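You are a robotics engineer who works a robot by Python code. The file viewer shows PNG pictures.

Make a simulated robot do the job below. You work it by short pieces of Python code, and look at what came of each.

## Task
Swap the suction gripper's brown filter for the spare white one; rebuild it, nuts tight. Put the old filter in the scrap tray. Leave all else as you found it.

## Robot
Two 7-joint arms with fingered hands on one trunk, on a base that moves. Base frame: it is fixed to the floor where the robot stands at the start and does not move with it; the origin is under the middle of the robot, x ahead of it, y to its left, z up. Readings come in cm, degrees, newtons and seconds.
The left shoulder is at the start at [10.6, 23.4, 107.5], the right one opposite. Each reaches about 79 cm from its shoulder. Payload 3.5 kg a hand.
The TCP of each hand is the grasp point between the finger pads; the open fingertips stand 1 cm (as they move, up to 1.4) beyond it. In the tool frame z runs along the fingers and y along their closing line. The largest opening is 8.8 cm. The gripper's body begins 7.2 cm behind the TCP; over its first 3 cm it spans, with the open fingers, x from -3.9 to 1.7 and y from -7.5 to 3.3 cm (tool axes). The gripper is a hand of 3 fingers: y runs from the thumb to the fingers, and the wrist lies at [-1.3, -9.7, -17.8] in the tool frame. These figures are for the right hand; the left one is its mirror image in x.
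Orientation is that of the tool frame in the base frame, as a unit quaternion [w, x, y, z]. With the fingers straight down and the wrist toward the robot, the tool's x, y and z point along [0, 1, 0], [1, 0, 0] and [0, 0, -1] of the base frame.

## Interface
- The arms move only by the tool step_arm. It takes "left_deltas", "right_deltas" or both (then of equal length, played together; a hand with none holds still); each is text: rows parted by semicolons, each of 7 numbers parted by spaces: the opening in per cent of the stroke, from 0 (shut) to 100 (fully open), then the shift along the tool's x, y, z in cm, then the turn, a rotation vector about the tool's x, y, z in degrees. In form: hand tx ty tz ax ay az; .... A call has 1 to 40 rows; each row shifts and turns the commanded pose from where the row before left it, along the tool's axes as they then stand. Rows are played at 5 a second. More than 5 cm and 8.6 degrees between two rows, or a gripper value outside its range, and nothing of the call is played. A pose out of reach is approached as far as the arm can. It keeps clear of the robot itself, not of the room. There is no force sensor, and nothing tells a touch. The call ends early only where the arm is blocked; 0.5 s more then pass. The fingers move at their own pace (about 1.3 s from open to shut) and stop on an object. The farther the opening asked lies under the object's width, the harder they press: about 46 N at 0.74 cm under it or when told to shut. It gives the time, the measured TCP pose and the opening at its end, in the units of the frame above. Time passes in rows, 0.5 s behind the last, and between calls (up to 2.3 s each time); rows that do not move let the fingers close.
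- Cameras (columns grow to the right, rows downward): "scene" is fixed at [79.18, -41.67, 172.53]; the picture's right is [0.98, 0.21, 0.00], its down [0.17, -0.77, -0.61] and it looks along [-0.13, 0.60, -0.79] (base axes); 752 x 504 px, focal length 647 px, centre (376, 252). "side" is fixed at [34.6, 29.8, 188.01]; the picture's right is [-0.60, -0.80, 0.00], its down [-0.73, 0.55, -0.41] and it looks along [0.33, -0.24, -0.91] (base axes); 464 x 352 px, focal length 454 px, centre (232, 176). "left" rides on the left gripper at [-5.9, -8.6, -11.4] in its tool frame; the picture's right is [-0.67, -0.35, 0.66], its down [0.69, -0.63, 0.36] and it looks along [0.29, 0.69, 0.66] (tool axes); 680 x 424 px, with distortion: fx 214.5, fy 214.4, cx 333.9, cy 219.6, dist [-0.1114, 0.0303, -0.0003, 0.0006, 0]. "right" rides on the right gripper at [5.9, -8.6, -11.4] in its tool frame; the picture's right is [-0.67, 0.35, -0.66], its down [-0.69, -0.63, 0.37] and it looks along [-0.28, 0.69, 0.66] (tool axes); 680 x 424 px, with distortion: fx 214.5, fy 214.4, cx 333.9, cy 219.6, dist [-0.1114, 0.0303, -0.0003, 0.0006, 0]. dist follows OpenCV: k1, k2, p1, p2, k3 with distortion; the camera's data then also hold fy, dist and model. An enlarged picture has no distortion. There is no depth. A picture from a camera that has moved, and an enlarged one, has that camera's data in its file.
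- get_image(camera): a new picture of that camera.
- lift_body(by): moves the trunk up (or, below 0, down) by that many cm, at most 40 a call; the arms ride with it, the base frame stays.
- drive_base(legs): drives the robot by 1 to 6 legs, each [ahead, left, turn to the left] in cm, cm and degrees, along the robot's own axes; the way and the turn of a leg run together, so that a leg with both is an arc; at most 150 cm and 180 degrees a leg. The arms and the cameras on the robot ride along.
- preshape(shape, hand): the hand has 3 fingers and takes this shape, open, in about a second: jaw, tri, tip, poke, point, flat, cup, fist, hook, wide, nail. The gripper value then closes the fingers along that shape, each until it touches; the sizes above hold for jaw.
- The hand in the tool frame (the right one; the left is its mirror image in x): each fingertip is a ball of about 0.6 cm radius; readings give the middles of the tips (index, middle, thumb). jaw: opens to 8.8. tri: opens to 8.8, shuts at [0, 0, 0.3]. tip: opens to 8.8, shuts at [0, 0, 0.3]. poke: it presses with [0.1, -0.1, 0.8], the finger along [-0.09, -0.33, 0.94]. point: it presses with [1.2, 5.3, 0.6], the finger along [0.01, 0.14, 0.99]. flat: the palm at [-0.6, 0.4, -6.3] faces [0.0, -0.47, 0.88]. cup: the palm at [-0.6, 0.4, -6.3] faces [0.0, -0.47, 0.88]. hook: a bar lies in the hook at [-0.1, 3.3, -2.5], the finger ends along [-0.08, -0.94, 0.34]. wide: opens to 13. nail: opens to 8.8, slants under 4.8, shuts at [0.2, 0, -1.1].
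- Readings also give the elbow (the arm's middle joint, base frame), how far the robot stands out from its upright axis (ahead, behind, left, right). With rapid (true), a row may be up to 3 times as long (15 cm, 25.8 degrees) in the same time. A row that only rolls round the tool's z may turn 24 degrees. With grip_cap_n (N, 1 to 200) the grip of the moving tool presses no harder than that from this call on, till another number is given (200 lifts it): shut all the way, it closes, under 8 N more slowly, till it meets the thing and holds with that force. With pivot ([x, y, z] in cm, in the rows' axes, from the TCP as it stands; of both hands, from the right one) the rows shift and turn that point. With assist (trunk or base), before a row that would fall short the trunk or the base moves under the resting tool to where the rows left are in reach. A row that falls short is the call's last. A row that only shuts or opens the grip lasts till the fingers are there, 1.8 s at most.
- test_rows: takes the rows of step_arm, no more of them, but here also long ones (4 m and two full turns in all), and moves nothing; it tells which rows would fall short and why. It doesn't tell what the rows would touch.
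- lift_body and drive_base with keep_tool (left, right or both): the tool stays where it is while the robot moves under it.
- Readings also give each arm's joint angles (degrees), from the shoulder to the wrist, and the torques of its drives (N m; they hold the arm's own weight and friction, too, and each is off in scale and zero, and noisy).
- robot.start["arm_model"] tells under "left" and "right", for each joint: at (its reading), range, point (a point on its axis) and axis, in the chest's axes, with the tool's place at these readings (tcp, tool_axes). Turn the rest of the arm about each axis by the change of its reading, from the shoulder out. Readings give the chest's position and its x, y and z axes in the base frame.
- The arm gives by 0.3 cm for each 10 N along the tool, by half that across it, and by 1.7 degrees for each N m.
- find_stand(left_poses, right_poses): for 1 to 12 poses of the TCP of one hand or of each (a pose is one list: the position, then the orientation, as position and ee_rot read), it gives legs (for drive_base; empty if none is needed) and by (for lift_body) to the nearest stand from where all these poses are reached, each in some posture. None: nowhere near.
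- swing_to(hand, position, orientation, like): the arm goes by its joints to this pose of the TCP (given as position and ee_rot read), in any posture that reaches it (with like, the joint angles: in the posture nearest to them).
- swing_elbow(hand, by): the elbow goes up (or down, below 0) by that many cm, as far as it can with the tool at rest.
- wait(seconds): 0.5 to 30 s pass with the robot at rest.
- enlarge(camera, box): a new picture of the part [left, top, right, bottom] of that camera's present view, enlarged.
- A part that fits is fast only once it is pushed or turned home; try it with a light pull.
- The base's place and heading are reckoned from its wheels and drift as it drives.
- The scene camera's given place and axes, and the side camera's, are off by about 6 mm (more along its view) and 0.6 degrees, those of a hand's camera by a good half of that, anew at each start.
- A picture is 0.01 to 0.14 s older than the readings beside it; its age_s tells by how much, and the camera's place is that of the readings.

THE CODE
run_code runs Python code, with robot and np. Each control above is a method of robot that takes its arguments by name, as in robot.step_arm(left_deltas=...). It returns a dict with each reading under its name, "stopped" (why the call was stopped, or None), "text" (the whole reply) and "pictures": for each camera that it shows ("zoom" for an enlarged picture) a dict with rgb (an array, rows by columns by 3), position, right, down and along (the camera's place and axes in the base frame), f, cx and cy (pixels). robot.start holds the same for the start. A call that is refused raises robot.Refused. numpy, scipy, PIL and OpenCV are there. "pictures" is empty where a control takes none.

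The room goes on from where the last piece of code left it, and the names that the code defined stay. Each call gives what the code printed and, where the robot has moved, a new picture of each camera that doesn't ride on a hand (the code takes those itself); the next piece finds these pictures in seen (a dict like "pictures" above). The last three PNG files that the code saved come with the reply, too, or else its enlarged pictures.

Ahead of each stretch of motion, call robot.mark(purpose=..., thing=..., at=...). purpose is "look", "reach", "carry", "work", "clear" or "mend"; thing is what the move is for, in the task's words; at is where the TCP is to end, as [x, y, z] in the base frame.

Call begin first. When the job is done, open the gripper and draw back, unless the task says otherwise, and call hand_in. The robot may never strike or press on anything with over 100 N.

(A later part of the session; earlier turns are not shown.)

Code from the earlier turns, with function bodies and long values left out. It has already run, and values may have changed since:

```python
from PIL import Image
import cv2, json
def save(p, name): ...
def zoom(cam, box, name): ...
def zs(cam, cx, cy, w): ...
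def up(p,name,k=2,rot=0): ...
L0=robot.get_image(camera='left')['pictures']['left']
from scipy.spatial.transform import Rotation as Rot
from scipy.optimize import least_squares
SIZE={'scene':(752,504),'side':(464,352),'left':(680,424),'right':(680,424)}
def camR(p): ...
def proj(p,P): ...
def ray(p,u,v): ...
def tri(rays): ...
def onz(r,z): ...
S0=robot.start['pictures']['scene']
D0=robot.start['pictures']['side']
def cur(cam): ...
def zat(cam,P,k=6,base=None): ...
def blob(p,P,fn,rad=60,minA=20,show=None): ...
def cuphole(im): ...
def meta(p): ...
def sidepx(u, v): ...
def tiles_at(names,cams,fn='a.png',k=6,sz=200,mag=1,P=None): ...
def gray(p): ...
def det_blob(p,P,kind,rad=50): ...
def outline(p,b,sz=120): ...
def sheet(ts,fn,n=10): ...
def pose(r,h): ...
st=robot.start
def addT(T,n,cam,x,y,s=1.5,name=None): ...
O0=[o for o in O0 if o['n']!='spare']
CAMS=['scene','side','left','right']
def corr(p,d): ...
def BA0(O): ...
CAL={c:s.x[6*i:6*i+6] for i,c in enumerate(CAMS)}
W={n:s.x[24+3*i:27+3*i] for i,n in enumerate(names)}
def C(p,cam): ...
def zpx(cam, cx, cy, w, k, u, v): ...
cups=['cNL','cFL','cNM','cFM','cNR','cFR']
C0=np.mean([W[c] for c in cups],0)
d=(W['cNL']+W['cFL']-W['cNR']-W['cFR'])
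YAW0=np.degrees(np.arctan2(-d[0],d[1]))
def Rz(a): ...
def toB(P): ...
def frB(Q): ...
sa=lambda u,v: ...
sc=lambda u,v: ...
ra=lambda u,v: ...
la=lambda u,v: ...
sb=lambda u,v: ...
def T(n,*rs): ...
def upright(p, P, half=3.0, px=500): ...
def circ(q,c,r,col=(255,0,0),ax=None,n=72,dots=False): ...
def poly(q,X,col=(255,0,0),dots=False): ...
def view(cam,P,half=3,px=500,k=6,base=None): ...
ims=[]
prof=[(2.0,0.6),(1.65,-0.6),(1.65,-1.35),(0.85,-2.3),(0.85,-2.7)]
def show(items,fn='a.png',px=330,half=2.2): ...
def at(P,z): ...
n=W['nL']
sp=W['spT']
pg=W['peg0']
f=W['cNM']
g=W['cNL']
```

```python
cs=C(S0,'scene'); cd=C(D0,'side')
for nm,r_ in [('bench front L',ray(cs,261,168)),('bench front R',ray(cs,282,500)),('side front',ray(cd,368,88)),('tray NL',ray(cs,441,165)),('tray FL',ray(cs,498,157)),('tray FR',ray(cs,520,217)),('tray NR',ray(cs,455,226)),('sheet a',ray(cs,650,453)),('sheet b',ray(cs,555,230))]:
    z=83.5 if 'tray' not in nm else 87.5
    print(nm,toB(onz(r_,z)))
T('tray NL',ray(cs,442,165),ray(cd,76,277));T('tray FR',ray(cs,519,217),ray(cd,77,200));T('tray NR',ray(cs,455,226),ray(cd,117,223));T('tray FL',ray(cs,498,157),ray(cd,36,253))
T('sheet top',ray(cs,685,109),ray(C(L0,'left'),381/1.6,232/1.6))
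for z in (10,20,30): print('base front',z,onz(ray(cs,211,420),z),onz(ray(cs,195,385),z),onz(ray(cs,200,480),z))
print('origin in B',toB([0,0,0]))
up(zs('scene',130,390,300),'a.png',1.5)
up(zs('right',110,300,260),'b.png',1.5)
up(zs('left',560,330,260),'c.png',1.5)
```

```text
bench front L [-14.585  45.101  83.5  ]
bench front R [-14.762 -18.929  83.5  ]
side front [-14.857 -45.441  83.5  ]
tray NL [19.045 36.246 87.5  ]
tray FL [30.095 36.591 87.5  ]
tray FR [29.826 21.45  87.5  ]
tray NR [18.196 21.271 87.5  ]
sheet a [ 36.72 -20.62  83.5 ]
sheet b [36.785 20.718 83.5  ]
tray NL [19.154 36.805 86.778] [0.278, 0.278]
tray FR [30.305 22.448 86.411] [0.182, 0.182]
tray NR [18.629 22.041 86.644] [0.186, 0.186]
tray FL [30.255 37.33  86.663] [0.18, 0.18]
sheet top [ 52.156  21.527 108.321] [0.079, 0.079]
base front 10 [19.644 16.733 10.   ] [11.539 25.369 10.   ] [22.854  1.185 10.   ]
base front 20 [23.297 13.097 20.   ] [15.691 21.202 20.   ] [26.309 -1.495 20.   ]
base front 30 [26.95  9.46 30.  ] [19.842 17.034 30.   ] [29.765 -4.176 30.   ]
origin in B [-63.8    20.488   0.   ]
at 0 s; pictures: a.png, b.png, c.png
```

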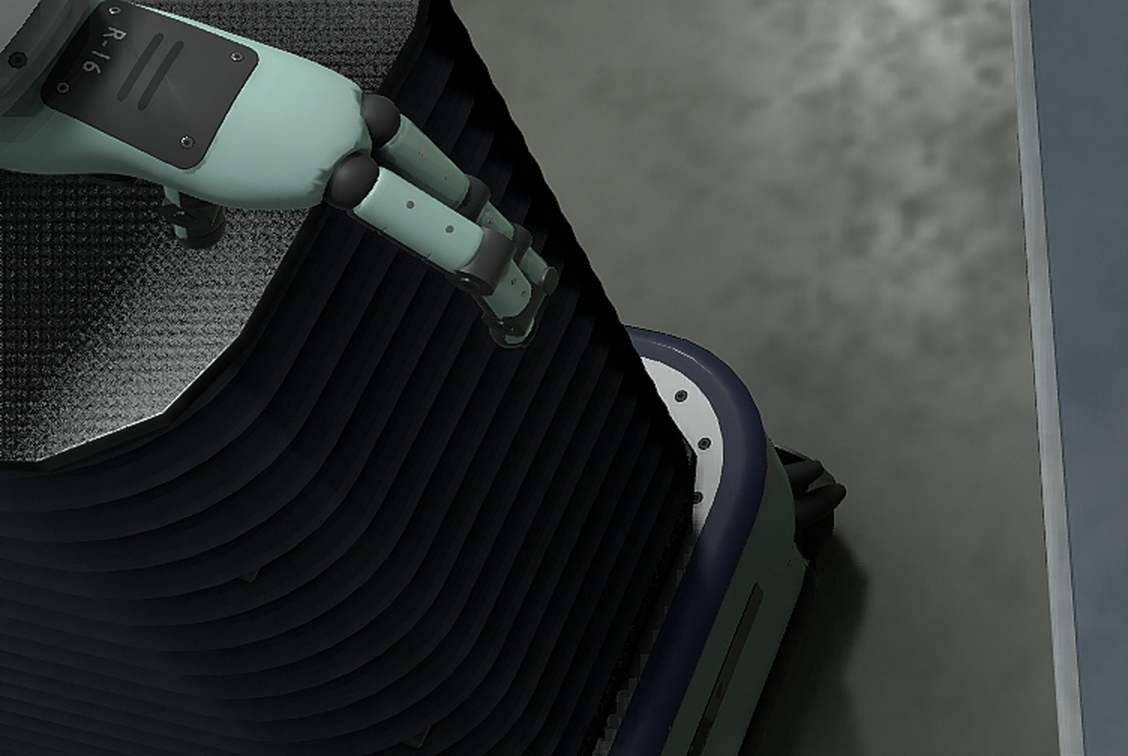

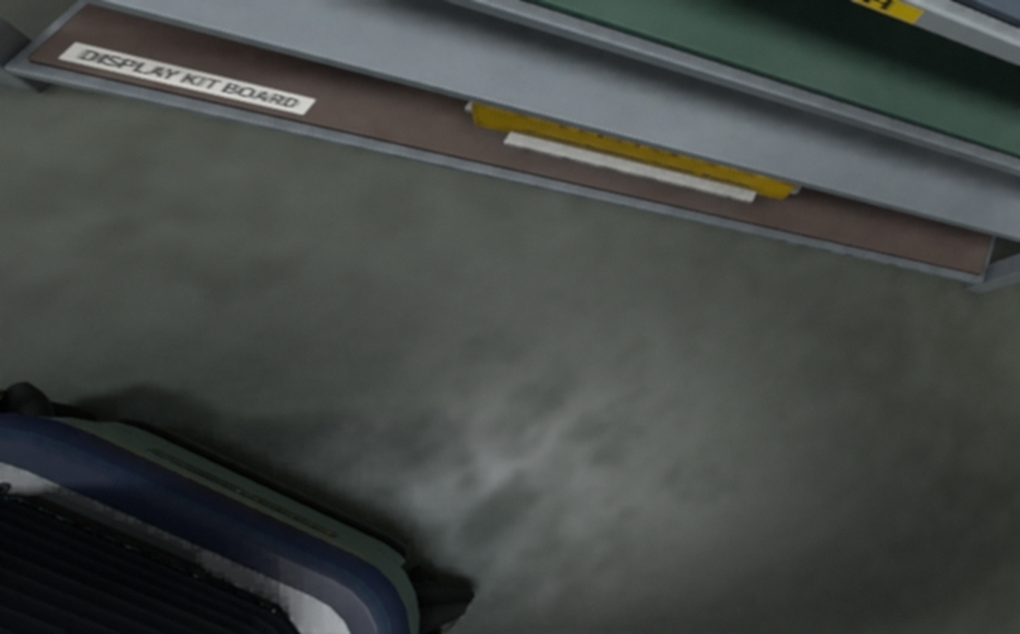

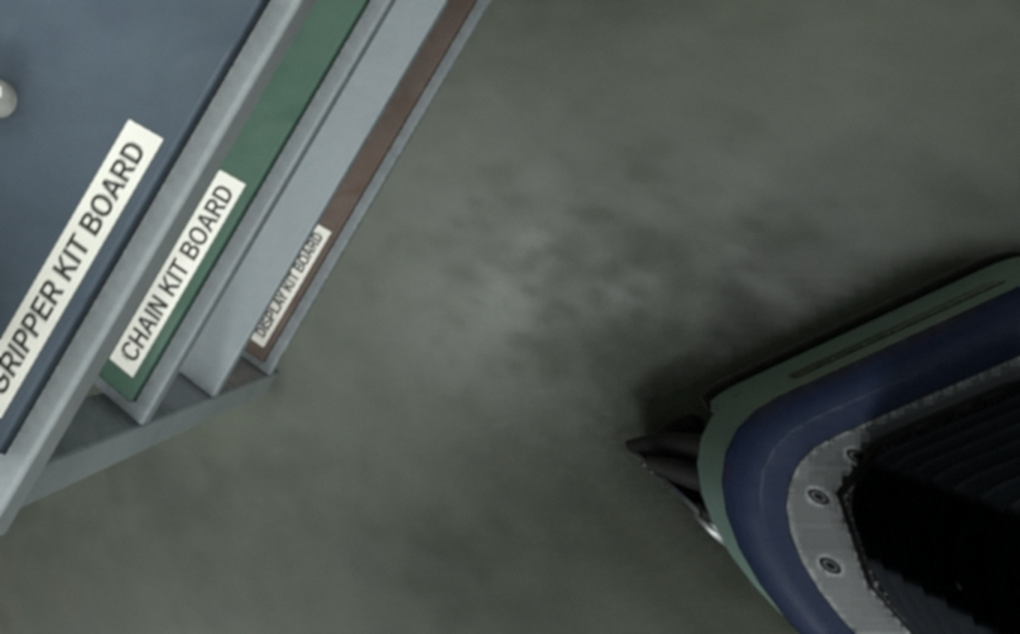

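```python
AM=robot.start['arm_model']
def fk(h,q,jac=False):
    m=AM[h]; R=np.eye(3); t=np.zeros(3); ax=[];pt=[]
    for i in range(7):
        a=np.array(m['axis'][i]); a/=np.linalg.norm(a); p=np.array(m['point'][i])
        ax.append(R@a); pt.append(R@p+t)
        th=np.radians(q[i]-m['at'][i]); K=np.array([[0,-a[2],a[1]],[a[2],0,-a[0]],[-a[1],a[0],0]])
        Ri=np.eye(3)+np.sin(th)*K+(1-np.cos(th))*K@K
        t=R@(p-Ri@p)+t; R=R@Ri
    P=R@np.array(m['tcp'])+t; Rt=R@np.array(m['tool_axes']).T
    if not jac: return P,Rt,pt
    ax=np.array(ax); J=np.vstack([np.cross(ax,P-np.array(pt)).T,ax.T*20]); return P,Rt,J,pt
def ik(h,P,R,q0,it=40):
    q=np.array(q0,float); rg=np.array(AM[h]['range']); mid=rg.mean(1); half=(rg[:,1]-rg[:,0])/2
    for k in range(it):
        p,Rt,J,pt=fk(h,q,True)
        e=np.concatenate([P-p,20*Rot.from_matrix(R@Rt.T).as_rotvec()])
        if np.linalg.norm(e)<0.02 and k>4: break
        x=(q-mid)/half; w=1/(1+30*x**8)
        Jw=J*w; Ji=(w[:,None]*Jw.T)@np.linalg.inv(Jw@Jw.T+0.3*np.eye(6))
        dq=Ji@e; g=-0.25*x**7*(k<it-8); dq+= g-np.linalg.pinv(J)@J@g
        dq*=min(1,0.3/np.abs(dq).max()); q=np.clip(q+np.degrees(dq),rg[:,0]+2,rg[:,1]-2)
    return q,np.linalg.norm(e),np.min(np.minimum(q-rg[:,0],rg[:,1]-q))
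CH=np.array(st['chest position']); CA=np.array(st['chest axes']).T
RD=np.array([[0,1,0],[1,0,0],[0,0,-1.]]).T
def down(yaw): return Rz(yaw)@RD
def inchest(Q,yaw,stand,dz):
    su,sv,hd=stand; Rb=Rz(hd); p=(np.array(Q)-[su,sv,0])@Rb-[0,0,dz]; R=Rb.T@down(yaw)
    return CA.T@(p-CH),CA.T@R
def yawrange(h,Q,stand,dz):
    q0=np.array(AM[h]['at']); P,R=inchest(Q,0,stand,dz); q0,e,m=ik(h,P,R,q0,80)
    if e>0.1: return None
    out=[]
    for sgn in(-1,1):
        q=q0.copy(); y=0
        while abs(y)<200:
            P,R=inchest(Q,y+10*sgn,stand,dz); q,e,m=ik(h,P,R,q,25)
            if e>0.1: break
            y+=10*sgn
        out.append(y)
    return out
import time;t0=time.time()
TG=[('right','nutL',(0,4.5,94.4)),('right','nutR',(0,-4.5,94.4)),('right','peg5',(19.3,-36,86)),('right','bars',(21,0,85)),('right','cNL',(-4,9,104)),('left','nutL',(0,4.5,94.4)),('left','port',(-4,0,92)),('left','spare',(-6,29,85)),('left','tray',(24,29,88))]
for stand in [(-63.8,20.5,-21.6),(-55,0,0),(-50,0,0),(-45,0,0),(-50,-5,0)]:
    for dz in (0,12,24):
        print(stand,dz,[(n,yawrange(h,Q,stand,dz)) for h,n,Q in TG])
print(time.time()-t0)
```

```text
(-63.8, 20.5, -21.6) 0 [('nutL', [-50, 10]), ('nutR', [-70, 0]), ('peg5', None), ('bars', None), ('cNL', [-60, 10]), ('nutL', [-120, 70]), ('port', [-130, 60]), ('spare', [-150, 40]), ('tray', None)]
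(-63.8, 20.5, -21.6) 12 [('nutL', [-50, 20]), ('nutR', [-60, 10]), ('peg5', None), ('bars', None), ('cNL', [-70, 20]), ('nutL', [-120, 60]), ('port', [-130, 60]), ('spare', [-200, 110]), ('tray', None)]
(-63.8, 20.5, -21.6) 24 [('nutL', [-30, 10]), ('nutR', [-50, 10]), ('peg5', None), ('bars', None), ('cNL', [-60, 30]), ('nutL', [-110, 50]), ('port', [-110, 40]), ('spare', [-200, 130]), ('tray', None)]
(-55, 0, 0) 0 [('nutL', [-100, 50]), ('nutR', [-200, 50]), ('peg5', None), ('bars', None), ('cNL', [-80, 50]), ('nutL', [-140, 80]), ('port', [-150, 70]), ('spare', [-130, 60]), ('tray', [0, 20])]
(-55, 0, 0) 12 [('nutL', [-100, 60]), ('nutR', [-200, 50]), ('peg5', None), ('bars', None), ('cNL', [-100, 60]), ('nutL', [-170, 80]), ('port', [-180, 70]), ('spare', [-200, 120]), ('tray', None)]
(-55, 0, 0) 24 [('nutL', [-80, 130]), ('nutR', [-120, 150]), ('peg5', None), ('bars', None), ('cNL', [-90, 60]), ('nutL', [-150, 80]), ('port', [-160, 70]), ('spare', [-200, 160]), ('tray', None)]
(-50, 0, 0) 0 [('nutL', [-200, 60]), ('nutR', [-200, 50]), ('peg5', [-90, 0]), ('bars', [-30, 20]), ('cNL', [-100, 60]), ('nutL', [-140, 80]), ('port', [-150, 70]), ('spare', [-140, 50]), ('tray', [-40, 70])]
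(-50, 0, 0) 12 [('nutL', [-200, 60]), ('nutR', [-200, 200]), ('peg5', [-80, 0]), ('bars', [-10, 20]), ('cNL', [-200, 70]), ('nutL', [-170, 80]), ('port', [-190, 70]), ('spare', [-200, 110]), ('tray', [-30, 60])]
(-50, 0, 0) 24 [('nutL', [-110, 160]), ('nutR', [-200, 0]), ('peg5', None), ('bars', None), ('cNL', [-200, 200]), ('nutL', [-200, 70]), ('port', [-200, 60]), ('spare', [-200, 130]), ('tray', None)]
(-45, 0, 0) 0 [('nutL', [-200, 70]), ('nutR', [-200, 60]), ('peg5', [-120, 10]), ('bars', [-60, 40]), ('cNL', [-200, 70]), ('nutL', [-140, 70]), ('port', [-160, 70]), ('spare', None), ('tray', [-70, 100])]
(-45, 0, 0) 12 [('nutL', [-200, 200]), ('nutR', [-200, 200]), ('peg5', [-110, 10]), ('bars', [-50, 30]), ('cNL', [-200, 80]), ('nutL', [-180, 20]), ('port', [-200, 10]), ('spare', [-200, 100]), ('tray', [-60, 90])]
(-45, 0, 0) 24 [('nutL', [-200, 20]), ('nutR', [-200, 0]), ('peg5', [-80, 40]), ('bars', [-10, 20]), ('cNL', [-200, 200]), ('nutL', [-200, 60]), ('port', [-200, 60]), ('spare', [-200, 130]), ('tray', [-40, 60])]
(-50, -5, 0) 0 [('nutL', [-100, 60]), ('nutR', [-200, 60]), ('peg5', [-90, 10]), ('bars', [-10, 20]), ('cNL', [-80, 60]), ('nutL', [-130, 80]), ('port', [-150, 80]), ('spare', [-120, 60]), ('tray', [-30, 70])]
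(-50, -5, 0) 12 [('nutL', [-100, 60]), ('nutR', [-200, 200]), ('peg5', [-80, 10]), ('bars', None), ('cNL', [-90, 70]), ('nutL', [-170, 80]), ('port', [-200, 20]), ('spare', [-200, 130]), ('tray', [-20, 60])]
(-50, -5, 0) 24 [('nutL', [-80, 140]), ('nutR', [-200, 200]), ('peg5', [-50, 0]), ('bars', None), ('cNL', [-80, 170]), ('nutL', [-200, 80]), ('port', [-200, 70]), ('spare', [-200, 180]), ('tray', None)]
11.835005044937134
at 0 s; pictures: none, as the robot has not moved
```

```python
def rows_between(poses,t,R,op=100):
    out=[]
    for P,Rn in poses:
        d=R.T@(np.array(P,float)-t); a=np.degrees(Rot.from_matrix(R.T@Rn).as_rotvec())
        out.append('%.1f '%op+' '.join('%.3f'%x for x in np.concatenate([d,a]))); t=np.array(P,float);R=Rn
    return '; '.join(out)
t,R=pose(st,'right')
for dz in (0,10):
  for v in (-4.5,4.5):
    P=[46,v,94.4-dz]
    ps=[(P,down(0))]+[(P,down(y)) for y in range(15,136,15)]
    r=robot.test_rows(right_deltas=rows_between(ps,t,R)); print(dz,v,'+',r['text'][:420])
    ps=[(P,down(0))]+[(P,down(-y)) for y in range(15,181,15)]
    r=robot.test_rows(right_deltas=rows_between(ps,t,R)); print(dz,v,'-',r['text'][:420])
print(r.keys())
```

```text
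0 -4.5 + right hand would fall short: row 6, 7, 8, 9, 10 (row 6: joint 7 at its end (1 is at the shoulder); short by 0.0 cm and 12.0 degrees; another posture of the arm reaches the last pose; with assist the robot looks for a place from which the rows are in reach)
right fingertips at the last pose, as now bent (base frame): [[42.0, -1.5, 94.3], [42.9, -0.4, 94.2], [49.3, -8.1, 94.5]]
0 -4.5 - every row is in reach
right fingertips at the last pose, as now bent (base frame): [[40.9, -5.1, 94.3], [40.8, -3.7, 94.2], [50.8, -4.6, 94.5]]
0 4.5 + right hand would fall short: row 6, 7, 8, 9, 10 (row 6: joint 7 at its end (1 is at the shoulder); short by 0.0 cm and 5.0 degrees; another posture of the arm reaches the last pose; with assist the robot looks for a place from which the rows are in reach)
right fingertips at the last pose, as now bent (base frame): [[42.0, 7.5, 94.3], [42.9, 8.6, 94.2], [49.3, 0.9, 94.4]]
0 4.5 - every row is in reach
right fingertips at the last pose, as now bent (base frame): [[40.9, 3.9, 94.3], [40.8, 5.3, 94.2], [50.8, 4.4, 94.4]]
10 -4.5 + every row is in reach
right fingertips at the last pose, as now bent (base frame): [[42.0, -1.5, 84.3], [42.9, -0.4, 84.2], [49.3, -8.1, 84.5]]
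10 -4.5 - every row is in reach
right fingertips at the last pose, as now bent (base frame): [[40.9, -5.1, 84.3], [40.8, -3.7, 84.2], [50.8, -4.6, 84.5]]
10 4.5 + every row is in reach
right fingertips at the last pose, as now bent (base frame): [[42.0, 7.5, 84.3], [42.9, 8.6, 84.2], [49.3, 0.9, 84.4]]
10 4.5 - every row is in reach
right fingertips at the last pose, as now bent (base frame): [[40.9, 3.9, 84.3], [40.8, 5.3, 84.2], [50.8, 4.4, 84.4]]
dict_keys(['stopped', 'text', 'every row is in reach', 'right fingertips at the last pose, as now bent (base frame)', 'pictures'])
at 0 s; pictures: scene, side
```

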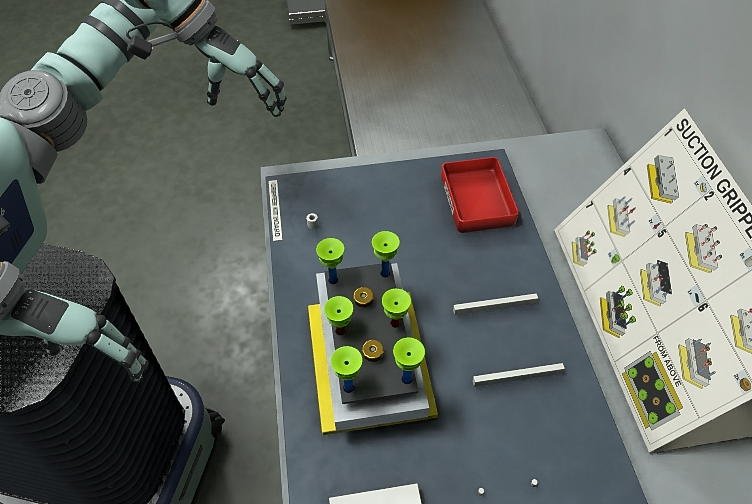

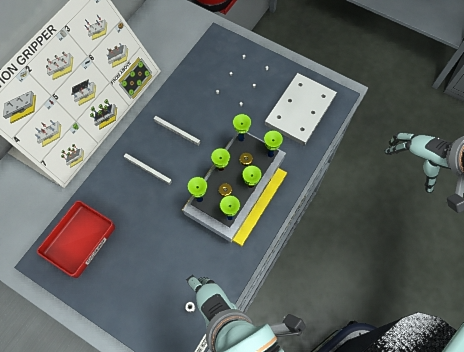

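```python
tl,Rl=pose(st,'left')
def short(r): 
    s=r['text'].split('\n')[0]; return 'ok' if 'every row' in s else s[:170]
for su in (46,44):
  for dz in (4,7,10):
    print('--',su,dz)
    for v in (-4.5,4.5):
        P=[su,v,94.4-dz]; ps=[(P,down(0))]+[(P,down(y)) for y in range(15,136,15)]
        print('nut',v,short(robot.test_rows(right_deltas=rows_between(ps,t,R))))
    print('peg5',short(robot.test_rows(right_deltas=rows_between([([su+19.3,-36.2,85.5-dz],down(0))],t,R))))
    print('bars',short(robot.test_rows(right_deltas=rows_between([([su+21.3,-2.5,85-dz],down(0))],t,R))))
    print('left',short(robot.test_rows(left_deltas=rows_between([([su-4,0,91.6-dz],down(-45)),([su+23,28,88-dz],down(0)),([su-6,28.8,85-dz],down(-45))],tl,Rl))))
```

```text
-- 46 4
nut -4.5 right hand would fall short: row 6, 7, 8, 9, 10 (row 6: joint 7 at its end (1 is at the shoulder); short by 0.2 cm and 8.0 degrees; another posture of the arm reaches the
nut 4.5 right hand would fall short: row 7, 8, 9, 10 (row 7: joint 7 at its end (1 is at the shoulder); short by 0.0 cm and 17.0 degrees; another posture of the arm reaches the l
peg5 ok
bars ok
left ok
-- 46 7
nut -4.5 ok
nut 4.5 right hand would fall short: row 7, 8, 9, 10 (row 7: joint 7 at its end (1 is at the shoulder); short by 0.0 cm and 16.0 degrees; another posture of the arm reaches the l
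peg5 ok
bars ok
left ok
-- 46 10
nut -4.5 ok
nut 4.5 ok
peg5 ok
bars ok
left ok
-- 44 4
nut -4.5 right hand would fall short: row 6, 7, 8, 9, 10 (row 6: joint 7 at its end (1 is at the shoulder); short by 0.0 cm and 6.0 degrees; another posture of the arm reaches the
nut 4.5 right hand would fall short: row 7, 8, 9, 10 (row 7: joint 7 at its end (1 is at the shoulder); short by 0.1 cm and 14.0 degrees; another posture of the arm reaches the l
peg5 ok
bars ok
left ok
-- 44 7
nut -4.5 ok
nut 4.5 ok
peg5 ok
bars ok
left ok
-- 44 10
nut -4.5 ok
nut 4.5 ok
peg5 ok
bars ok
left ok
at 0 s; pictures: scene, side
```

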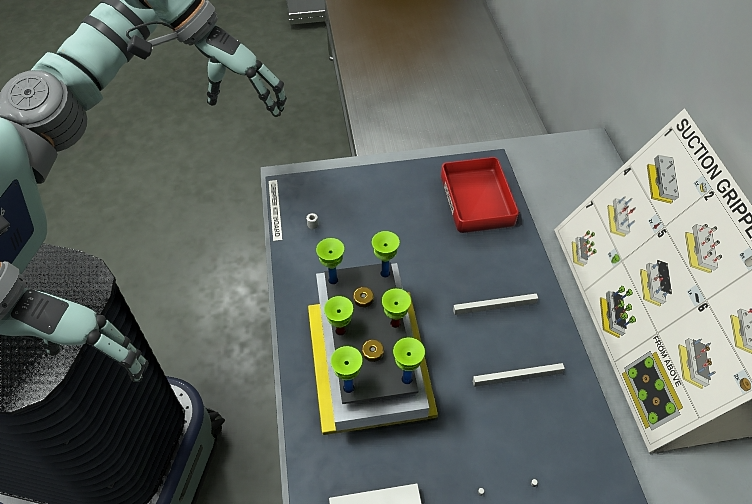

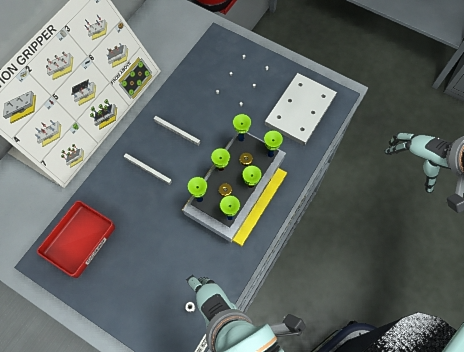

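```python
robot.mark(purpose='reach',thing='suction cups of the gripper',at=[66.5,-5.4,99.5])
r=robot.lift_body(by=10); print(r['text']); last=r
W['hole5']=W['hole4']+(W['hole2']-W['hole1'])
KIND=lambda n: 'cup' if n[0]=='c' else 'peg' if n.startswith('peg') else 'hole' if n.startswith('hole') else None
def observe(cam,names,ep,O,tol=0.5,fn=None,pts=None,k=6):
    b=cur(cam); cb=C(b,cam); ts=[]; Wd,Hd=SIZE[cam]; got=[]
    for n in names:
        X=(pts or W)[n]
        if np.dot(X-cb['position'],cb['along'])<0.35*np.linalg.norm(X-cb['position']): continue
        u,v=proj(cb,X)
        if not(8<u<Wd-8 and 8<v<Hd-8): continue
        dist=np.linalg.norm(X-cb['position'])
        kk=k if cam in('scene','side') else min(k,max(2.0,dist/5))
        try: p=zs(cam,u,v,Wd/kk)
        except Exception as e: print(n,e); continue
        q=corr(p,CAL[cam]); s=q['f']/np.dot(X-q['position'],q['along'])
        bl=det_blob(q,X,KIND(n),rad=tol*s)
        if bl is None: continue
        O.append(dict(cam=cam,n=n,p=meta(p),u=bl[1],v=bl[2],s=(1.5 if KIND(n)=='peg' else 1.0)*max(1,s/50),ep=ep,id=len(O)))
        t_=outline(p,bl); cv2.putText(t_,'%d %s %s'%(len(O)-1,n,cam[:2]),(2,12),0,0.4,(255,255,0)); ts.append(t_)
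    return ts
LM=cups+['peg%d'%i for i in range(6)]+['hole%d'%i for i in range(6)]
ts=observe('left',LM,0,O0)+observe('right',LM,0,O0)
sheet(ts,'a.png')
```

```text
time_s: 1.8
left_position: [43.96, 25.94, 122.05]
left_ee_rot: [0.0, 0.707, 0.707, -0.001]
left_width: 8.78
left_shape: jaw
left_fingertips: [[-0.52, 4.8, 0.18], [0.91, 5.01, 0.26], [0.04, -5.02, 0.09]]
left_joint angles: [97.7, 89.3, -51.5, 119.1, 125.6, -108.3, 90.0]
left_joint torques: [8.21, 0.98, 4.45, -2.52, -0.2, 0.07, 0.05]
left_elbow: [19.01, 49.12, 129.11]
right_position: [42.7, -16.8, 122.32]
right_ee_rot: [-0.001, 0.707, 0.707, -0.001]
right_width: 8.76
right_shape: jaw
right_fingertips: [[0.48, 4.83, 0.2], [-0.86, 4.98, 0.26], [0.0, -5.03, 0.14]]
right_joint angles: [116.7, 77.5, -68.0, 121.4, -122.8, 108.3, -143.2]
right_joint torques: [9.03, 1.53, 3.8, -4.58, -0.35, -0.32, 0.02]
right_elbow: [23.21, -44.26, 133.67]
trunk travel left (down, up): [-25.0, 20.5]
robot x, y, heading: [-0.04, 0.22, -0.0]
stands out: [50.4, 23.0, 55.7, 50.5]
chest position: [0.8, 0.07, 117.31]
chest axes: [[0.9934, 0.0, -0.1146], [0.0, 1.0, -0.0003], [0.1146, 0.0003, 0.9934]]
at 2 s; pictures: scene, side, a.png
```

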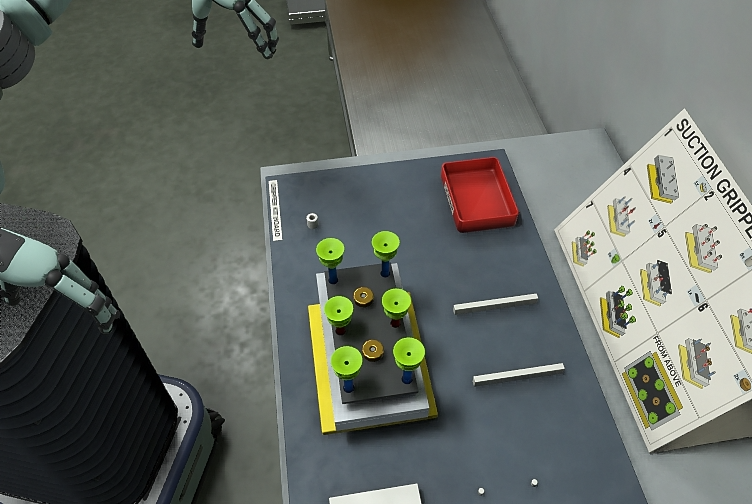

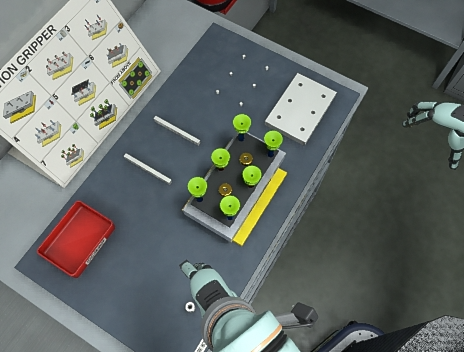

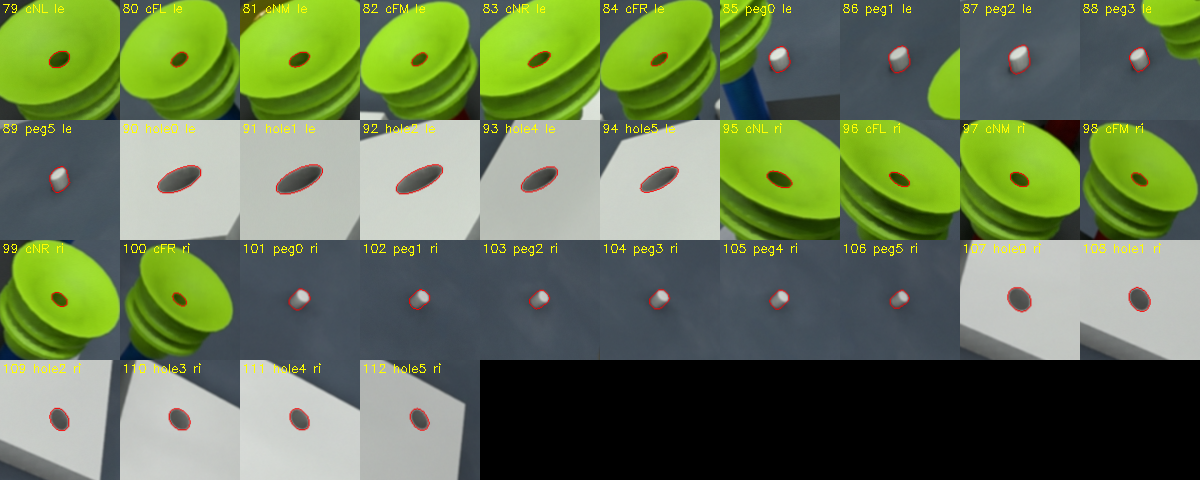

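```python
t,R=pose(last,'right'); tl,Rl=pose(last,'left')
for su in (46,44,42):
    print('--',su)
    for v in (-4.5,4.5):
        P=[su,v,94.4]; ps=[(P,down(0))]+[(P,down(y)) for y in range(15,136,15)]
        print('nut',v,short(robot.test_rows(right_deltas=rows_between(ps,t,R))))
    print('peg5',short(robot.test_rows(right_deltas=rows_between([([su+19.3,-36.2,85.5],down(0))],t,R))))
    for v in(-2.5,2.5): print('bars',short(robot.test_rows(right_deltas=rows_between([([su+21.3,v,85],down(0))],t,R))))
    print('left',short(robot.test_rows(left_deltas=rows_between([([su-4,0,91.6],down(-45)),([su+23,28,88],down(0)),([su-6,28.8,85],down(-45))],tl,Rl))))
s,names,O,r_=BA0(O0)
print({c:s.x[6*i:6*i+6] for i,c in enumerate(CAMS)})
W2={n:s.x[24+3*i:27+3*i] for i,n in enumerate(names)}
print(np.linalg.norm(W2['cNL']-W2['cNR']),np.linalg.norm(W2['cNL']-W2['cFL']),W2['cNL'],W2['peg0'],np.sqrt(np.mean(r_**2)))
```

```text
-- 46
nut -4.5 ok
nut 4.5 ok
peg5 ok
bars ok
bars ok
left ok
-- 44
nut -4.5 ok
nut 4.5 ok
peg5 ok
bars ok
bars ok
left ok
-- 42
nut -4.5 ok
nut 4.5 ok
peg5 ok
bars ok
bars ok
left ok
{'scene': array([-0.153,  1.225,  0.523,  0.652, -1.   ,  0.055]), 'side': array([-0.165, -0.433,  0.841, -0.913,  0.278, -0.144]), 'left': array([ 0.053, -0.197,  0.265, -0.504,  0.15 ,  0.299]), 'right': array([ 0.069,  0.675,  0.628,  0.457, -0.566,  0.586])}
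17.693717554937304 7.827347509583517 [ 59.583  11.172 100.63 ] [ 85.238 -11.638  84.407] 0.7516624671860156
at 2 s; pictures: scene, side
```

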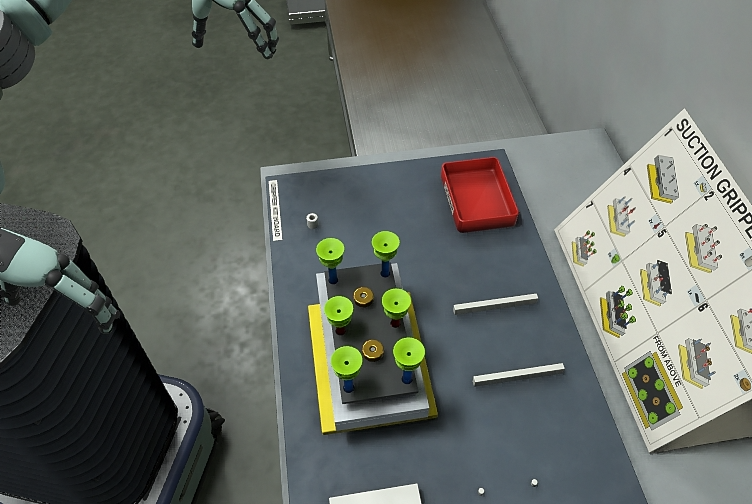

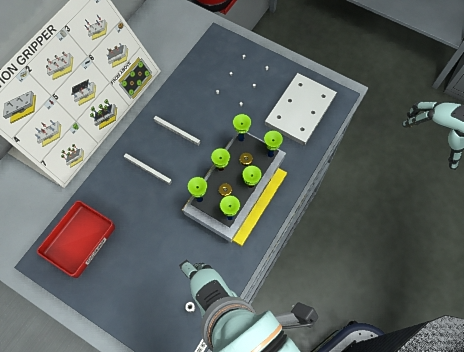

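```python
O1=[]
ts=observe('left',LM,0,O1)+observe('right',LM,0,O1)
def pnp(O,cam,Wp=None,d0=None):
    Wp=Wp or W
    O=[o for o in O if o['cam']==cam and o['n'] in Wp]
    def res(d): return np.concatenate([(proj(corr(o['p'],d),Wp[o['n']])-[o['u'],o['v']])/o['s'] for o in O])
    s=least_squares(res,CAL[cam].copy()); return s.x,np.sqrt(np.mean(s.fun**2)),len(O)
for cam in('left','right'):
    print(cam,'start',pnp([o for o in O0 if 'id' not in o],cam)); print(cam,'after',pnp([o for o in O0 if 'id' in o],cam)); print(cam,'now  ',pnp(O1,cam))
    for O in ([o for o in O0 if 'id' not in o],[o for o in O0 if 'id' in o],O1):
        print(set((tuple(o['p']['position']),tuple(o['p']['along']),tuple(o['p']['right'])) for o in O if o['cam']==cam))
r=robot.get_image(camera='right'); print(r['text']); print(r.keys())
```

```text
left start (array([ 0.074,  0.102,  0.351, -0.195, -0.097,  0.116]), np.float64(0.1258320222292658), 14)
left after (array([ 0.124,  0.067,  0.258, -0.21 , -0.114,  0.028]), np.float64(0.09954173171191798), 16)
left now   (array([ 0.114,  0.063,  0.251, -0.221, -0.107,  0.028]), np.float64(0.11252662441609379), 16)
{((np.float64(35.22), np.float64(20.02), np.float64(123.72)), (np.float64(0.6944), np.float64(0.2859), np.float64(-0.6603)), (np.float64(-0.3472), np.float64(-0.6707), np.float64(-0.6555)))}
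{((np.float64(35.38), np.float64(20.09), np.float64(133.47)), (np.float64(0.6945), np.float64(0.2867), np.float64(-0.6599)), (np.float64(-0.3481), np.float64(-0.6688), np.float64(-0.6569)))}
{((np.float64(35.38), np.float64(20.09), np.float64(133.47)), (np.float64(0.6945), np.float64(0.2867), np.float64(-0.6599)), (np.float64(-0.3481), np.float64(-0.6688), np.float64(-0.6569)))}
right start (array([-0.012,  0.58 ,  0.507,  0.281, -0.006,  0.353]), np.float64(0.19645820665448221), 19)
right after (array([-0.083,  0.632,  0.38 ,  0.459,  0.014,  0.457]), np.float64(0.1723055861255189), 18)
right now   (array([-0.089,  0.623,  0.381,  0.452,  0.02 ,  0.451]), np.float64(0.17728280699392715), 18)
{((np.float64(33.91), np.float64(-10.91), np.float64(123.96)), (np.float64(0.6951), np.float64(-0.2836), np.float64(-0.6606)), (np.float64(0.3491), np.float64(-0.6701), np.float64(0.6551)))}
{((np.float64(34.17), np.float64(-10.96), np.float64(133.75)), (np.float64(0.6935), np.float64(-0.2862), np.float64(-0.6611)), (np.float64(0.3503), np.float64(-0.668), np.float64(0.6566)))}
{((np.float64(34.17), np.float64(-10.96), np.float64(133.75)), (np.float64(0.6935), np.float64(-0.2862), np.float64(-0.6611)), (np.float64(0.3503), np.float64(-0.668), np.float64(0.6566)))}
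taken
dict_keys(['stopped', 'text', 'taken', 'pictures'])
at 2 s; pictures: 319_zoom.png, 320_zoom.png, 321_zoom.png
```

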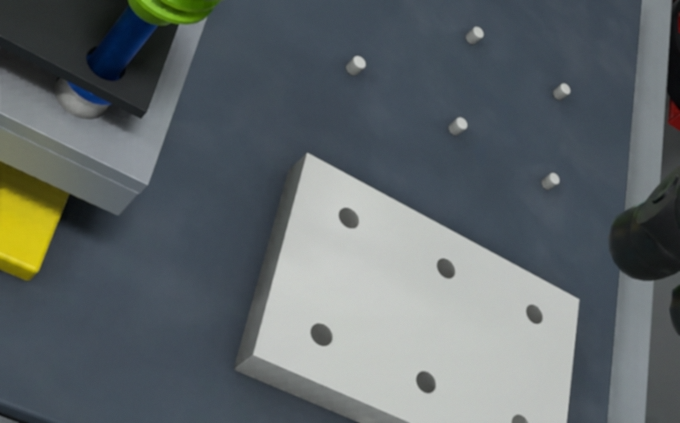

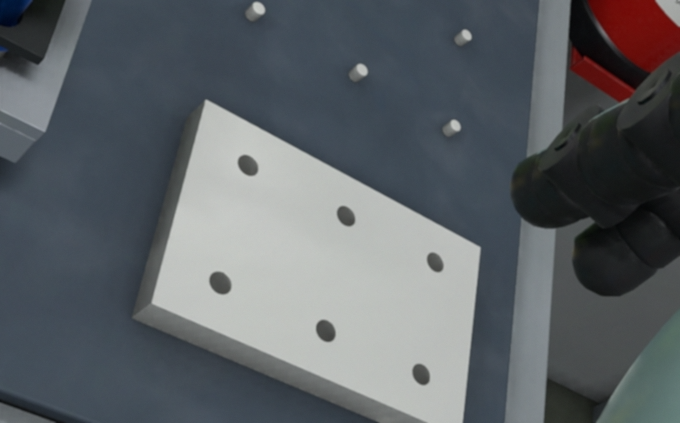

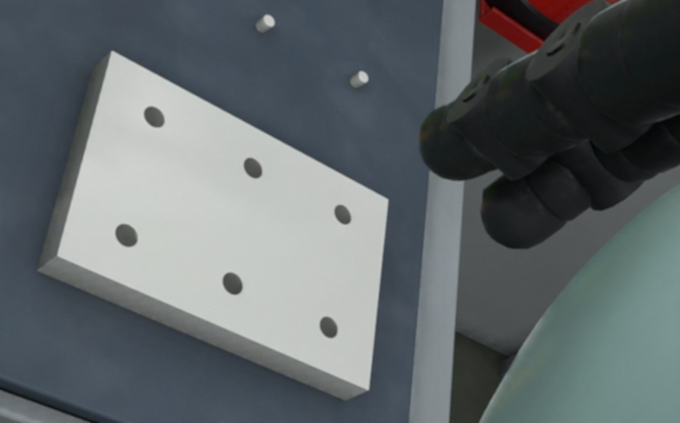

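```python
goal=frB([-45,0,0])[:2]-np.array(last['robot x, y, heading'][:2]); th=np.radians(YAW0)
V=np.array([[np.sin(th),-(1-np.cos(th))],[1-np.cos(th),np.sin(th)]])/th
a,l=np.linalg.solve(V,goal); print(goal,a,l)
robot.mark(purpose='reach',thing='suction cups of the gripper',at=[66.5,-5.4,99.5])
r=robot.drive_base(legs=[[float(a),float(l),float(YAW0)]]); print(r['text']); last=r
print(toB(list(r['robot x, y, heading'][:2])+[0]))
```

```text
[ 25.053 -12.368] 22.430073722805208 -16.934645989970225
time_s: 4.3
left_position: [56.99, 27.48, 122.2]
left_ee_rot: [-0.001, 0.566, 0.824, 0.0]
left_width: 8.78
left_shape: jaw
left_fingertips: [[-0.52, 4.8, 0.18], [0.91, 5.01, 0.26], [0.04, -5.02, 0.09]]
left_joint angles: [98.0, 89.3, -51.5, 119.1, 125.9, -108.5, 90.1]
left_joint torques: [8.19, 1.81, 4.69, -2.38, -0.17, 0.06, 0.09]
left_elbow: [25.25, 40.16, 129.45]
right_position: [70.86, -13.06, 122.53]
right_ee_rot: [0.0, 0.567, 0.824, -0.001]
right_width: 8.76
right_shape: jaw
right_fingertips: [[0.48, 4.83, 0.2], [-0.86, 4.98, 0.26], [0.0, -5.03, 0.14]]
right_joint angles: [116.9, 77.6, -68.0, 121.5, -122.7, 108.5, -143.3]
right_joint torques: [9.08, 1.83, 3.86, -4.2, -0.35, -0.25, 0.05]
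right_elbow: [62.25, -45.75, 133.72]
trunk travel left (down, up): [-25.0, 20.4]
robot x, y, heading: [25.03, -12.1, 21.1]
stands out: [50.3, 26.4, 55.6, 50.6]
chest position: [25.87, -12.18, 117.26]
chest axes: [[0.928, 0.3545, -0.1145], [-0.3569, 0.9342, -0.0001], [0.1069, 0.041, 0.9934]]
[-44.966   0.039   0.   ]
at 4 s; pictures: scene, side
```

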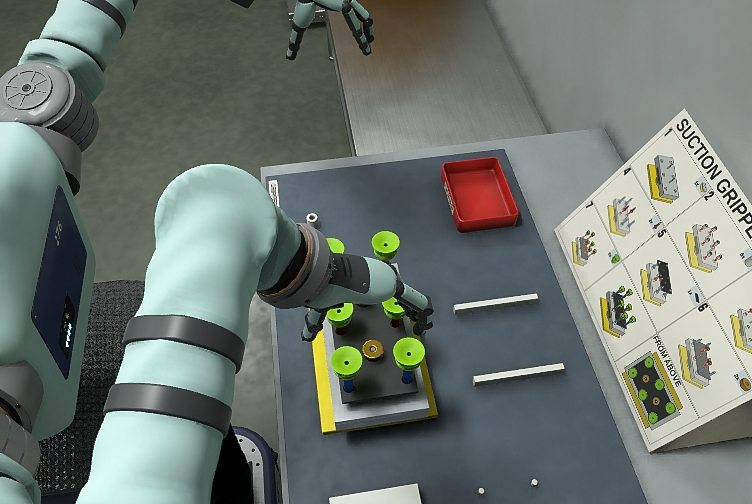

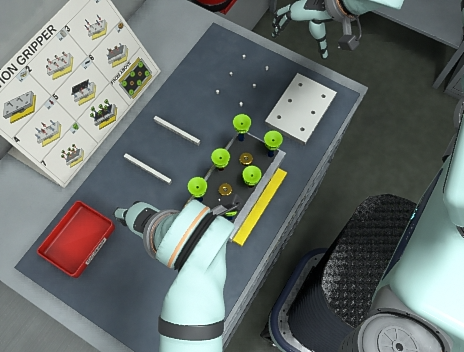

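```python
ts=observe('left',LM,1,O2:=[],tol=1.5)+observe('right',LM,1,O2,tol=1.5)
sheet(ts,'a.png')
for cam in('left','right'): print(cam,pnp(O2,cam))
up(cur('right'),'b.png',1.5); up(cur('left'),'c.png',1.5)
```

```text
left (array([ 0.055,  0.256,  0.258, -0.428, -0.202, -0.103]), np.float64(0.22675505213467237), 6)
right (array([-0.259,  0.384,  0.491,  0.329,  0.122,  0.271]), np.float64(3.6927532268876466), 16)
at 4 s; pictures: a.png, b.png, c.png
```

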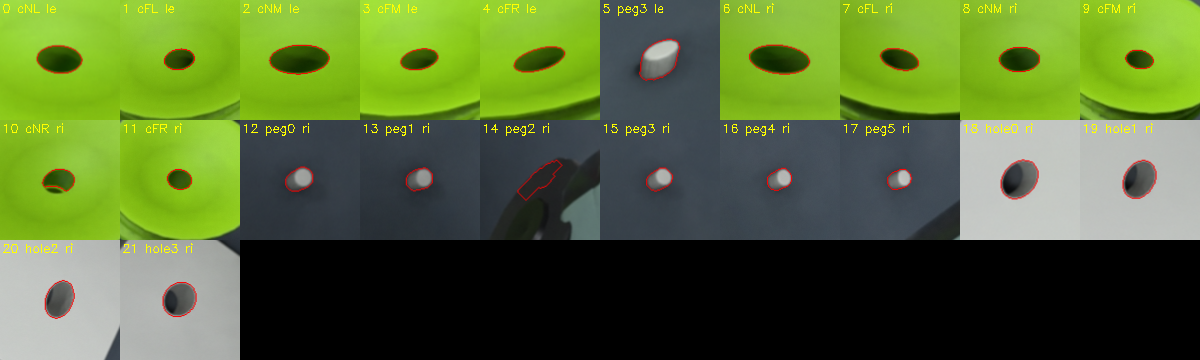

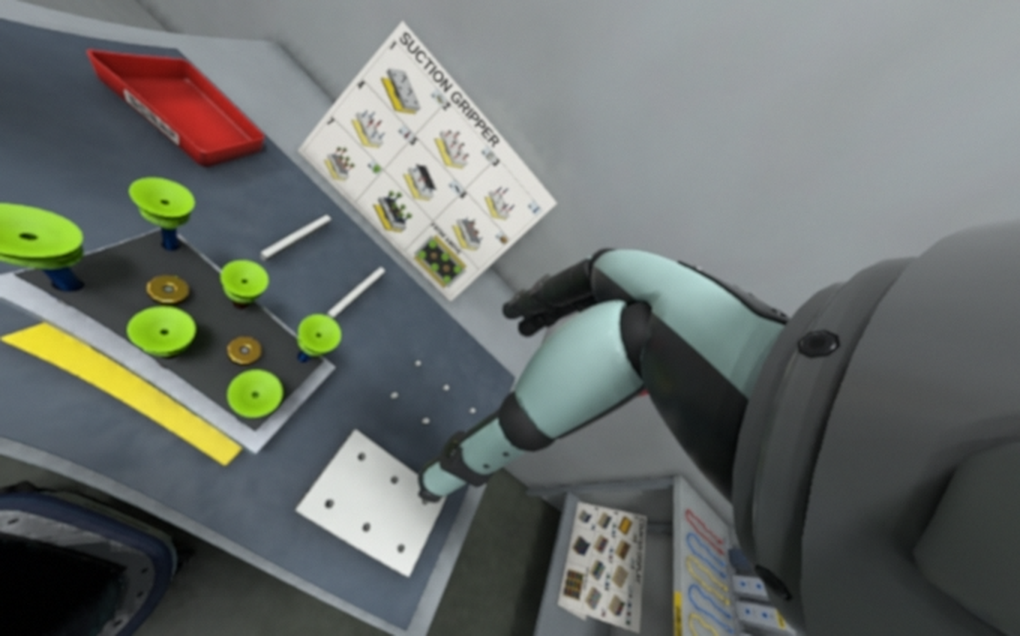

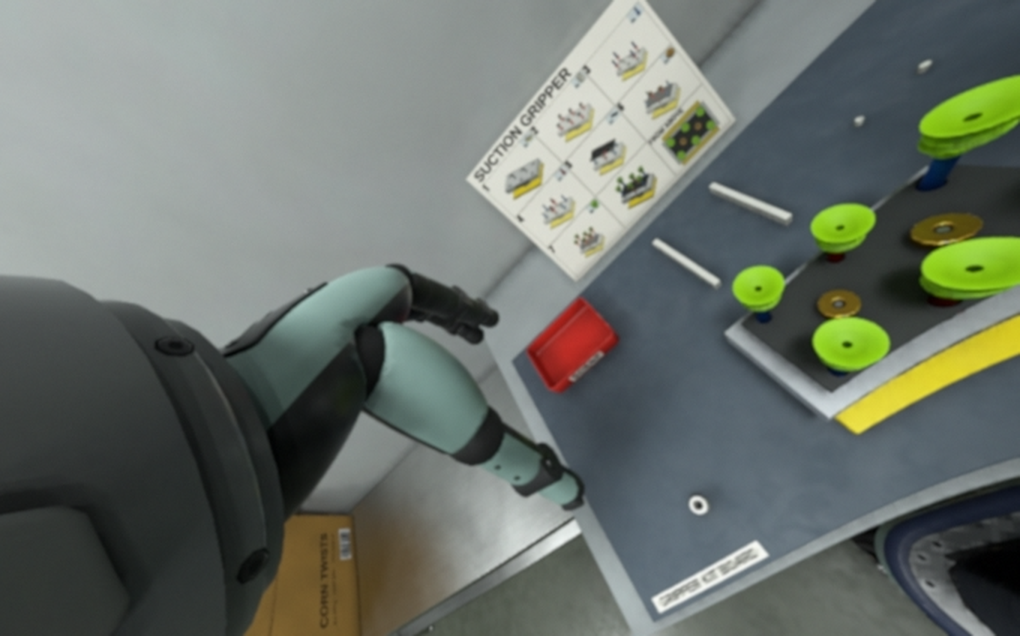

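```python
O2=[o for i,o in enumerate(O2) if i not in (10,14)]
FR=[]
def mkframe(cam,O,ep,tcp):
    p=O[0]['p']
    obs=[(o['n'],(o['u']-o['p']['cx'])/o['p']['f'],(o['v']-o['p']['cy'])/o['p']['f'],o['s']/o['p']['f']) for o in O if o['n']]
    return dict(cam=cam,ep=ep,rp=np.array(p['position'],float),rR=camR(p).T,tcp=tcp,obs=obs)
first=[o for o in O0 if 'id' not in o]
lift_r={'left_position':[43.96,25.94,122.05],'left_ee_rot':[0.0,0.707,0.707,-0.001],'right_position':[42.7,-16.8,122.32],'right_ee_rot':[-0.001,0.707,0.707,-0.001]}
for cam in CAMS: FR.append(mkframe(cam,[o for o in first if o['cam']==cam],0,pose(st,cam) if cam in('left','right') else None))
for cam in('left','right'):
    FR.append(mkframe(cam,[o for o in O1 if o['cam']==cam],0,pose(lift_r,cam)))
    FR.append(mkframe(cam,[o for o in O2 if o['cam']==cam],1,pose(last,cam)))
B={n:toB(W[n]) for n in W}
for f in FR:
    q=corr(dict(position=f['rp'],right=f['rR'][:,0],down=f['rR'][:,1],along=f['rR'][:,2]),CAL[f['cam']])
    f['t']=toB(q['position']); f['R']=Rz(YAW0).T@camR(q).T
def rv(a): return Rot.from_rotvec(a).as_matrix()
def fres(f,t,R,Bp):
    ob=[o for o in f['obs'] if o[0] in Bp]
    X=(np.array([Bp[o[0]] for o in ob])-t)@R; a=np.array([o[1:] for o in ob])
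    return ((X[:,:2]/X[:,2:]-a[:,:2])/a[:,2:]).ravel()
def freeBA(FR,B):
    names=sorted(n for n in B if sum(any(o[0]==n for o in f['obs']) for f in FR)>1); nf=len(FR)
    def un(x): return {n:B[n]+x[6*nf+3*i:][:3] for i,n in enumerate(names)}
    def res(x):
        Bp=un(x); r=[fres(f,f['t']+x[6*i:6*i+3],f['R']@rv(x[6*i+3:6*i+6]/50),Bp) for i,f in enumerate(FR)]
        c=np.array([Bp[n] for n in cups]); bl=c[[0,1,4,5]]
        g=[c[:,0].mean(),c[:,1].mean(),bl[:,2].mean()-100.45,bl[0,0]+bl[1,0]-bl[2,0]-bl[3,0],(bl[0,1]+bl[1,1]-bl[2,1]-bl[3,1])/2-18]
        r.append(np.array(g)*300)
        for grp in (['cNL','cFL','cNR','cFR'],['peg%d'%i for i in range(6)],['hole%d'%i for i in range(6)]):
            z=np.array([Bp[n][2] for n in grp]); r.append((z-z.mean())*100)
        return np.concatenate(r)
    s=least_squares(res,np.zeros(6*nf+3*len(names)),loss='soft_l1',f_scale=1)
    for i,f in enumerate(FR): f['t']=f['t']+s.x[6*i:6*i+3]; f['R']=f['R']@rv(s.x[6*i+3:6*i+6]/50)
    B.update(un(s.x)); return s
s=freeBA(FR,B)
for n in B: print(n,B[n])
for f in FR: print(f['cam'],f['ep'],f['t'],np.sqrt(np.mean(fres(f,f['t'],f['R'],B)**2)).round(2),len(f['obs']))
```

```text
cFL [  4.001   9.003 100.45 ]
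cFM [ 4.     0.003 98.651]
cFR [  4.003  -8.999 100.45 ]
cNL [ -4.001   8.997 100.45 ]
cNM [-4.001 -0.002 98.652]
cNR [ -4.003  -9.001 100.45 ]
hole0 [ -6.007 -23.481  85.425]
hole1 [ -6.    -29.476  85.425]
hole2 [ -6.001 -35.469  85.425]
hole3 [  0.99  -23.476  85.425]
hole4 [  0.998 -29.476  85.425]
nL [ 0.005  4.493 94.85 ]
nR [ 0.007 -4.506 94.894]
peg0 [ 11.994 -22.465  83.92 ]
peg1 [ 11.992 -29.457  83.92 ]
peg2 [ 11.988 -36.457  83.92 ]
peg3 [ 19.495 -22.467  83.92 ]
peg4 [ 19.496 -29.462  83.92 ]
peg5 [ 19.492 -36.459  83.92 ]
spT [-5.995 29.004 85.57 ]
hole5 [  0.991 -35.468  85.425]
scene 0 [ -5.949 -48.258 173.607] 0.12 11
side 0 [-20.879  36.035 188.561] 0.08 21
left 0 [-23.679  26.371 123.723] 0.1 14
right 0 [-36.711  -2.63  123.682] 0.15 19
left 0 [-23.581  26.31  133.598] 0.07 16
left 1 [ -9.414  19.598 133.71 ] 0.07 6
right 0 [-36.599  -2.67  133.547] 0.11 18
right 1 [-11.221 -12.097 133.646] 0.09 14
at 4 s; pictures: none, as the robot has not moved
```

```python
for n in list(B):
    if n[0]=='c': B[n]=np.array([np.sign(B[n][0])*4,round(B[n][1]),B[n][2]])
B['nL']=np.array([0,4.5,94.87]);B['nR']=np.array([0,-4.5,94.87])
MN={'right':(np.array([5.9,-8.6,-11.4]),camR(dict(right=[-0.67,0.35,-0.66],down=[-0.69,-0.63,0.37],along=[-0.28,0.69,0.66])).T),
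    'left':(np.array([-5.9,-8.6,-11.4]),camR(dict(right=[-0.67,-0.35,0.66],down=[0.69,-0.63,0.36],along=[0.29,0.69,0.66])).T)}
for h in MN:
    fs=[f for f in FR if f['cam']==h]
    for f in fs:
        t,R=f['tcp']; print(h,(f['rp']-t)@R,np.degrees(Rot.from_matrix(MN[h][1].T@R.T@f['rR']).as_rotvec()))
def toolcam(p,M):
    q=dict(p); q['position']=M[0]; q['right'],q['down'],q['along']=M[1].T; return q
def lookat(p,P,half,px,upv=(0,0,1.)):
    o=np.array(p['position']); a=P-o; d=np.linalg.norm(a); a=a/d
    rgt=np.cross(a,upv); rgt/=np.linalg.norm(rgt); dn=np.cross(a,rgt)
    q=dict(position=o,right=rgt,down=dn,along=a,f=px/2/half*d,cx=px/2,cy=px/2)
    uu,vv=np.meshgrid(np.arange(px)+.5,np.arange(px)+.5)
    X=o+a+((uu-q['cx'])/q['f'])[...,None]*rgt+((vv-q['cy'])/q['f'])[...,None]*dn
    m=proj(p,X)-.5
    q['rgb']=cv2.remap(np.asarray(p['rgb']).astype(np.uint8),m[...,0].astype(np.float32),m[...,1].astype(np.float32),cv2.INTER_CUBIC)
    return q
def ball(q,X,r,col=(255,0,0)):
    a=np.array(X)-q['position']; a/=np.linalg.norm(a); e1=np.cross(a,q['right']); e1/=np.linalg.norm(e1); e2=np.cross(a,e1)
    t=np.linspace(0,2*np.pi,37); poly(q,np.array(X)+r*(np.cos(t)[:,None]*e1+np.sin(t)[:,None]*e2),col,True)
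def gam(im,g=0.55): return (255*(im/255.)**g).astype(np.uint8)
MT={}
for h in MN:
    d=CAL[h]; MT[h]=(MN[h][0]+MN[h][1]@d[:3],MN[h][1]@rv(np.radians(d[3:])))
ims=[];TV={}
for h in('left','right'):
    tips=np.array(last[h+'_fingertips']); b=toolcam(cur(h),MT[h]); row=[]
    for j,X in enumerate((tips[:2].mean(0),tips[2])):
        u,v=proj(b,X); p=toolcam(zs(h,u,v,680/6),MT[h]); q=lookat(p,X,1.8,500,(0,0,-1.)); q['rgb']=gam(q['rgb'])
        TV[h,j]=dict(q,rgb=q['rgb'].copy())
        for T_ in tips: ball(q,T_,0.6)
        row.append(q['rgb'])
    ims.append(np.hstack(row))
Image.fromarray(np.vstack(ims)).save('a.png')
```

```text
right [  5.896  -8.716 -11.489] [-0.023  0.14   0.037]
right [  5.84   -8.562 -11.406] [-0.108  0.191 -0.038]
right [  5.882  -8.599 -11.453] [-0.071 -0.036  0.037]
left [ -5.963  -8.63  -11.553] [ 0.171 -0.027 -0.231]
left [ -5.866  -8.596 -11.4  ] [ 0.237 -0.08  -0.171]
left [ -5.878  -8.612 -11.44 ] [ 0.349  0.208 -0.142]
at 4 s; pictures: a.png
```

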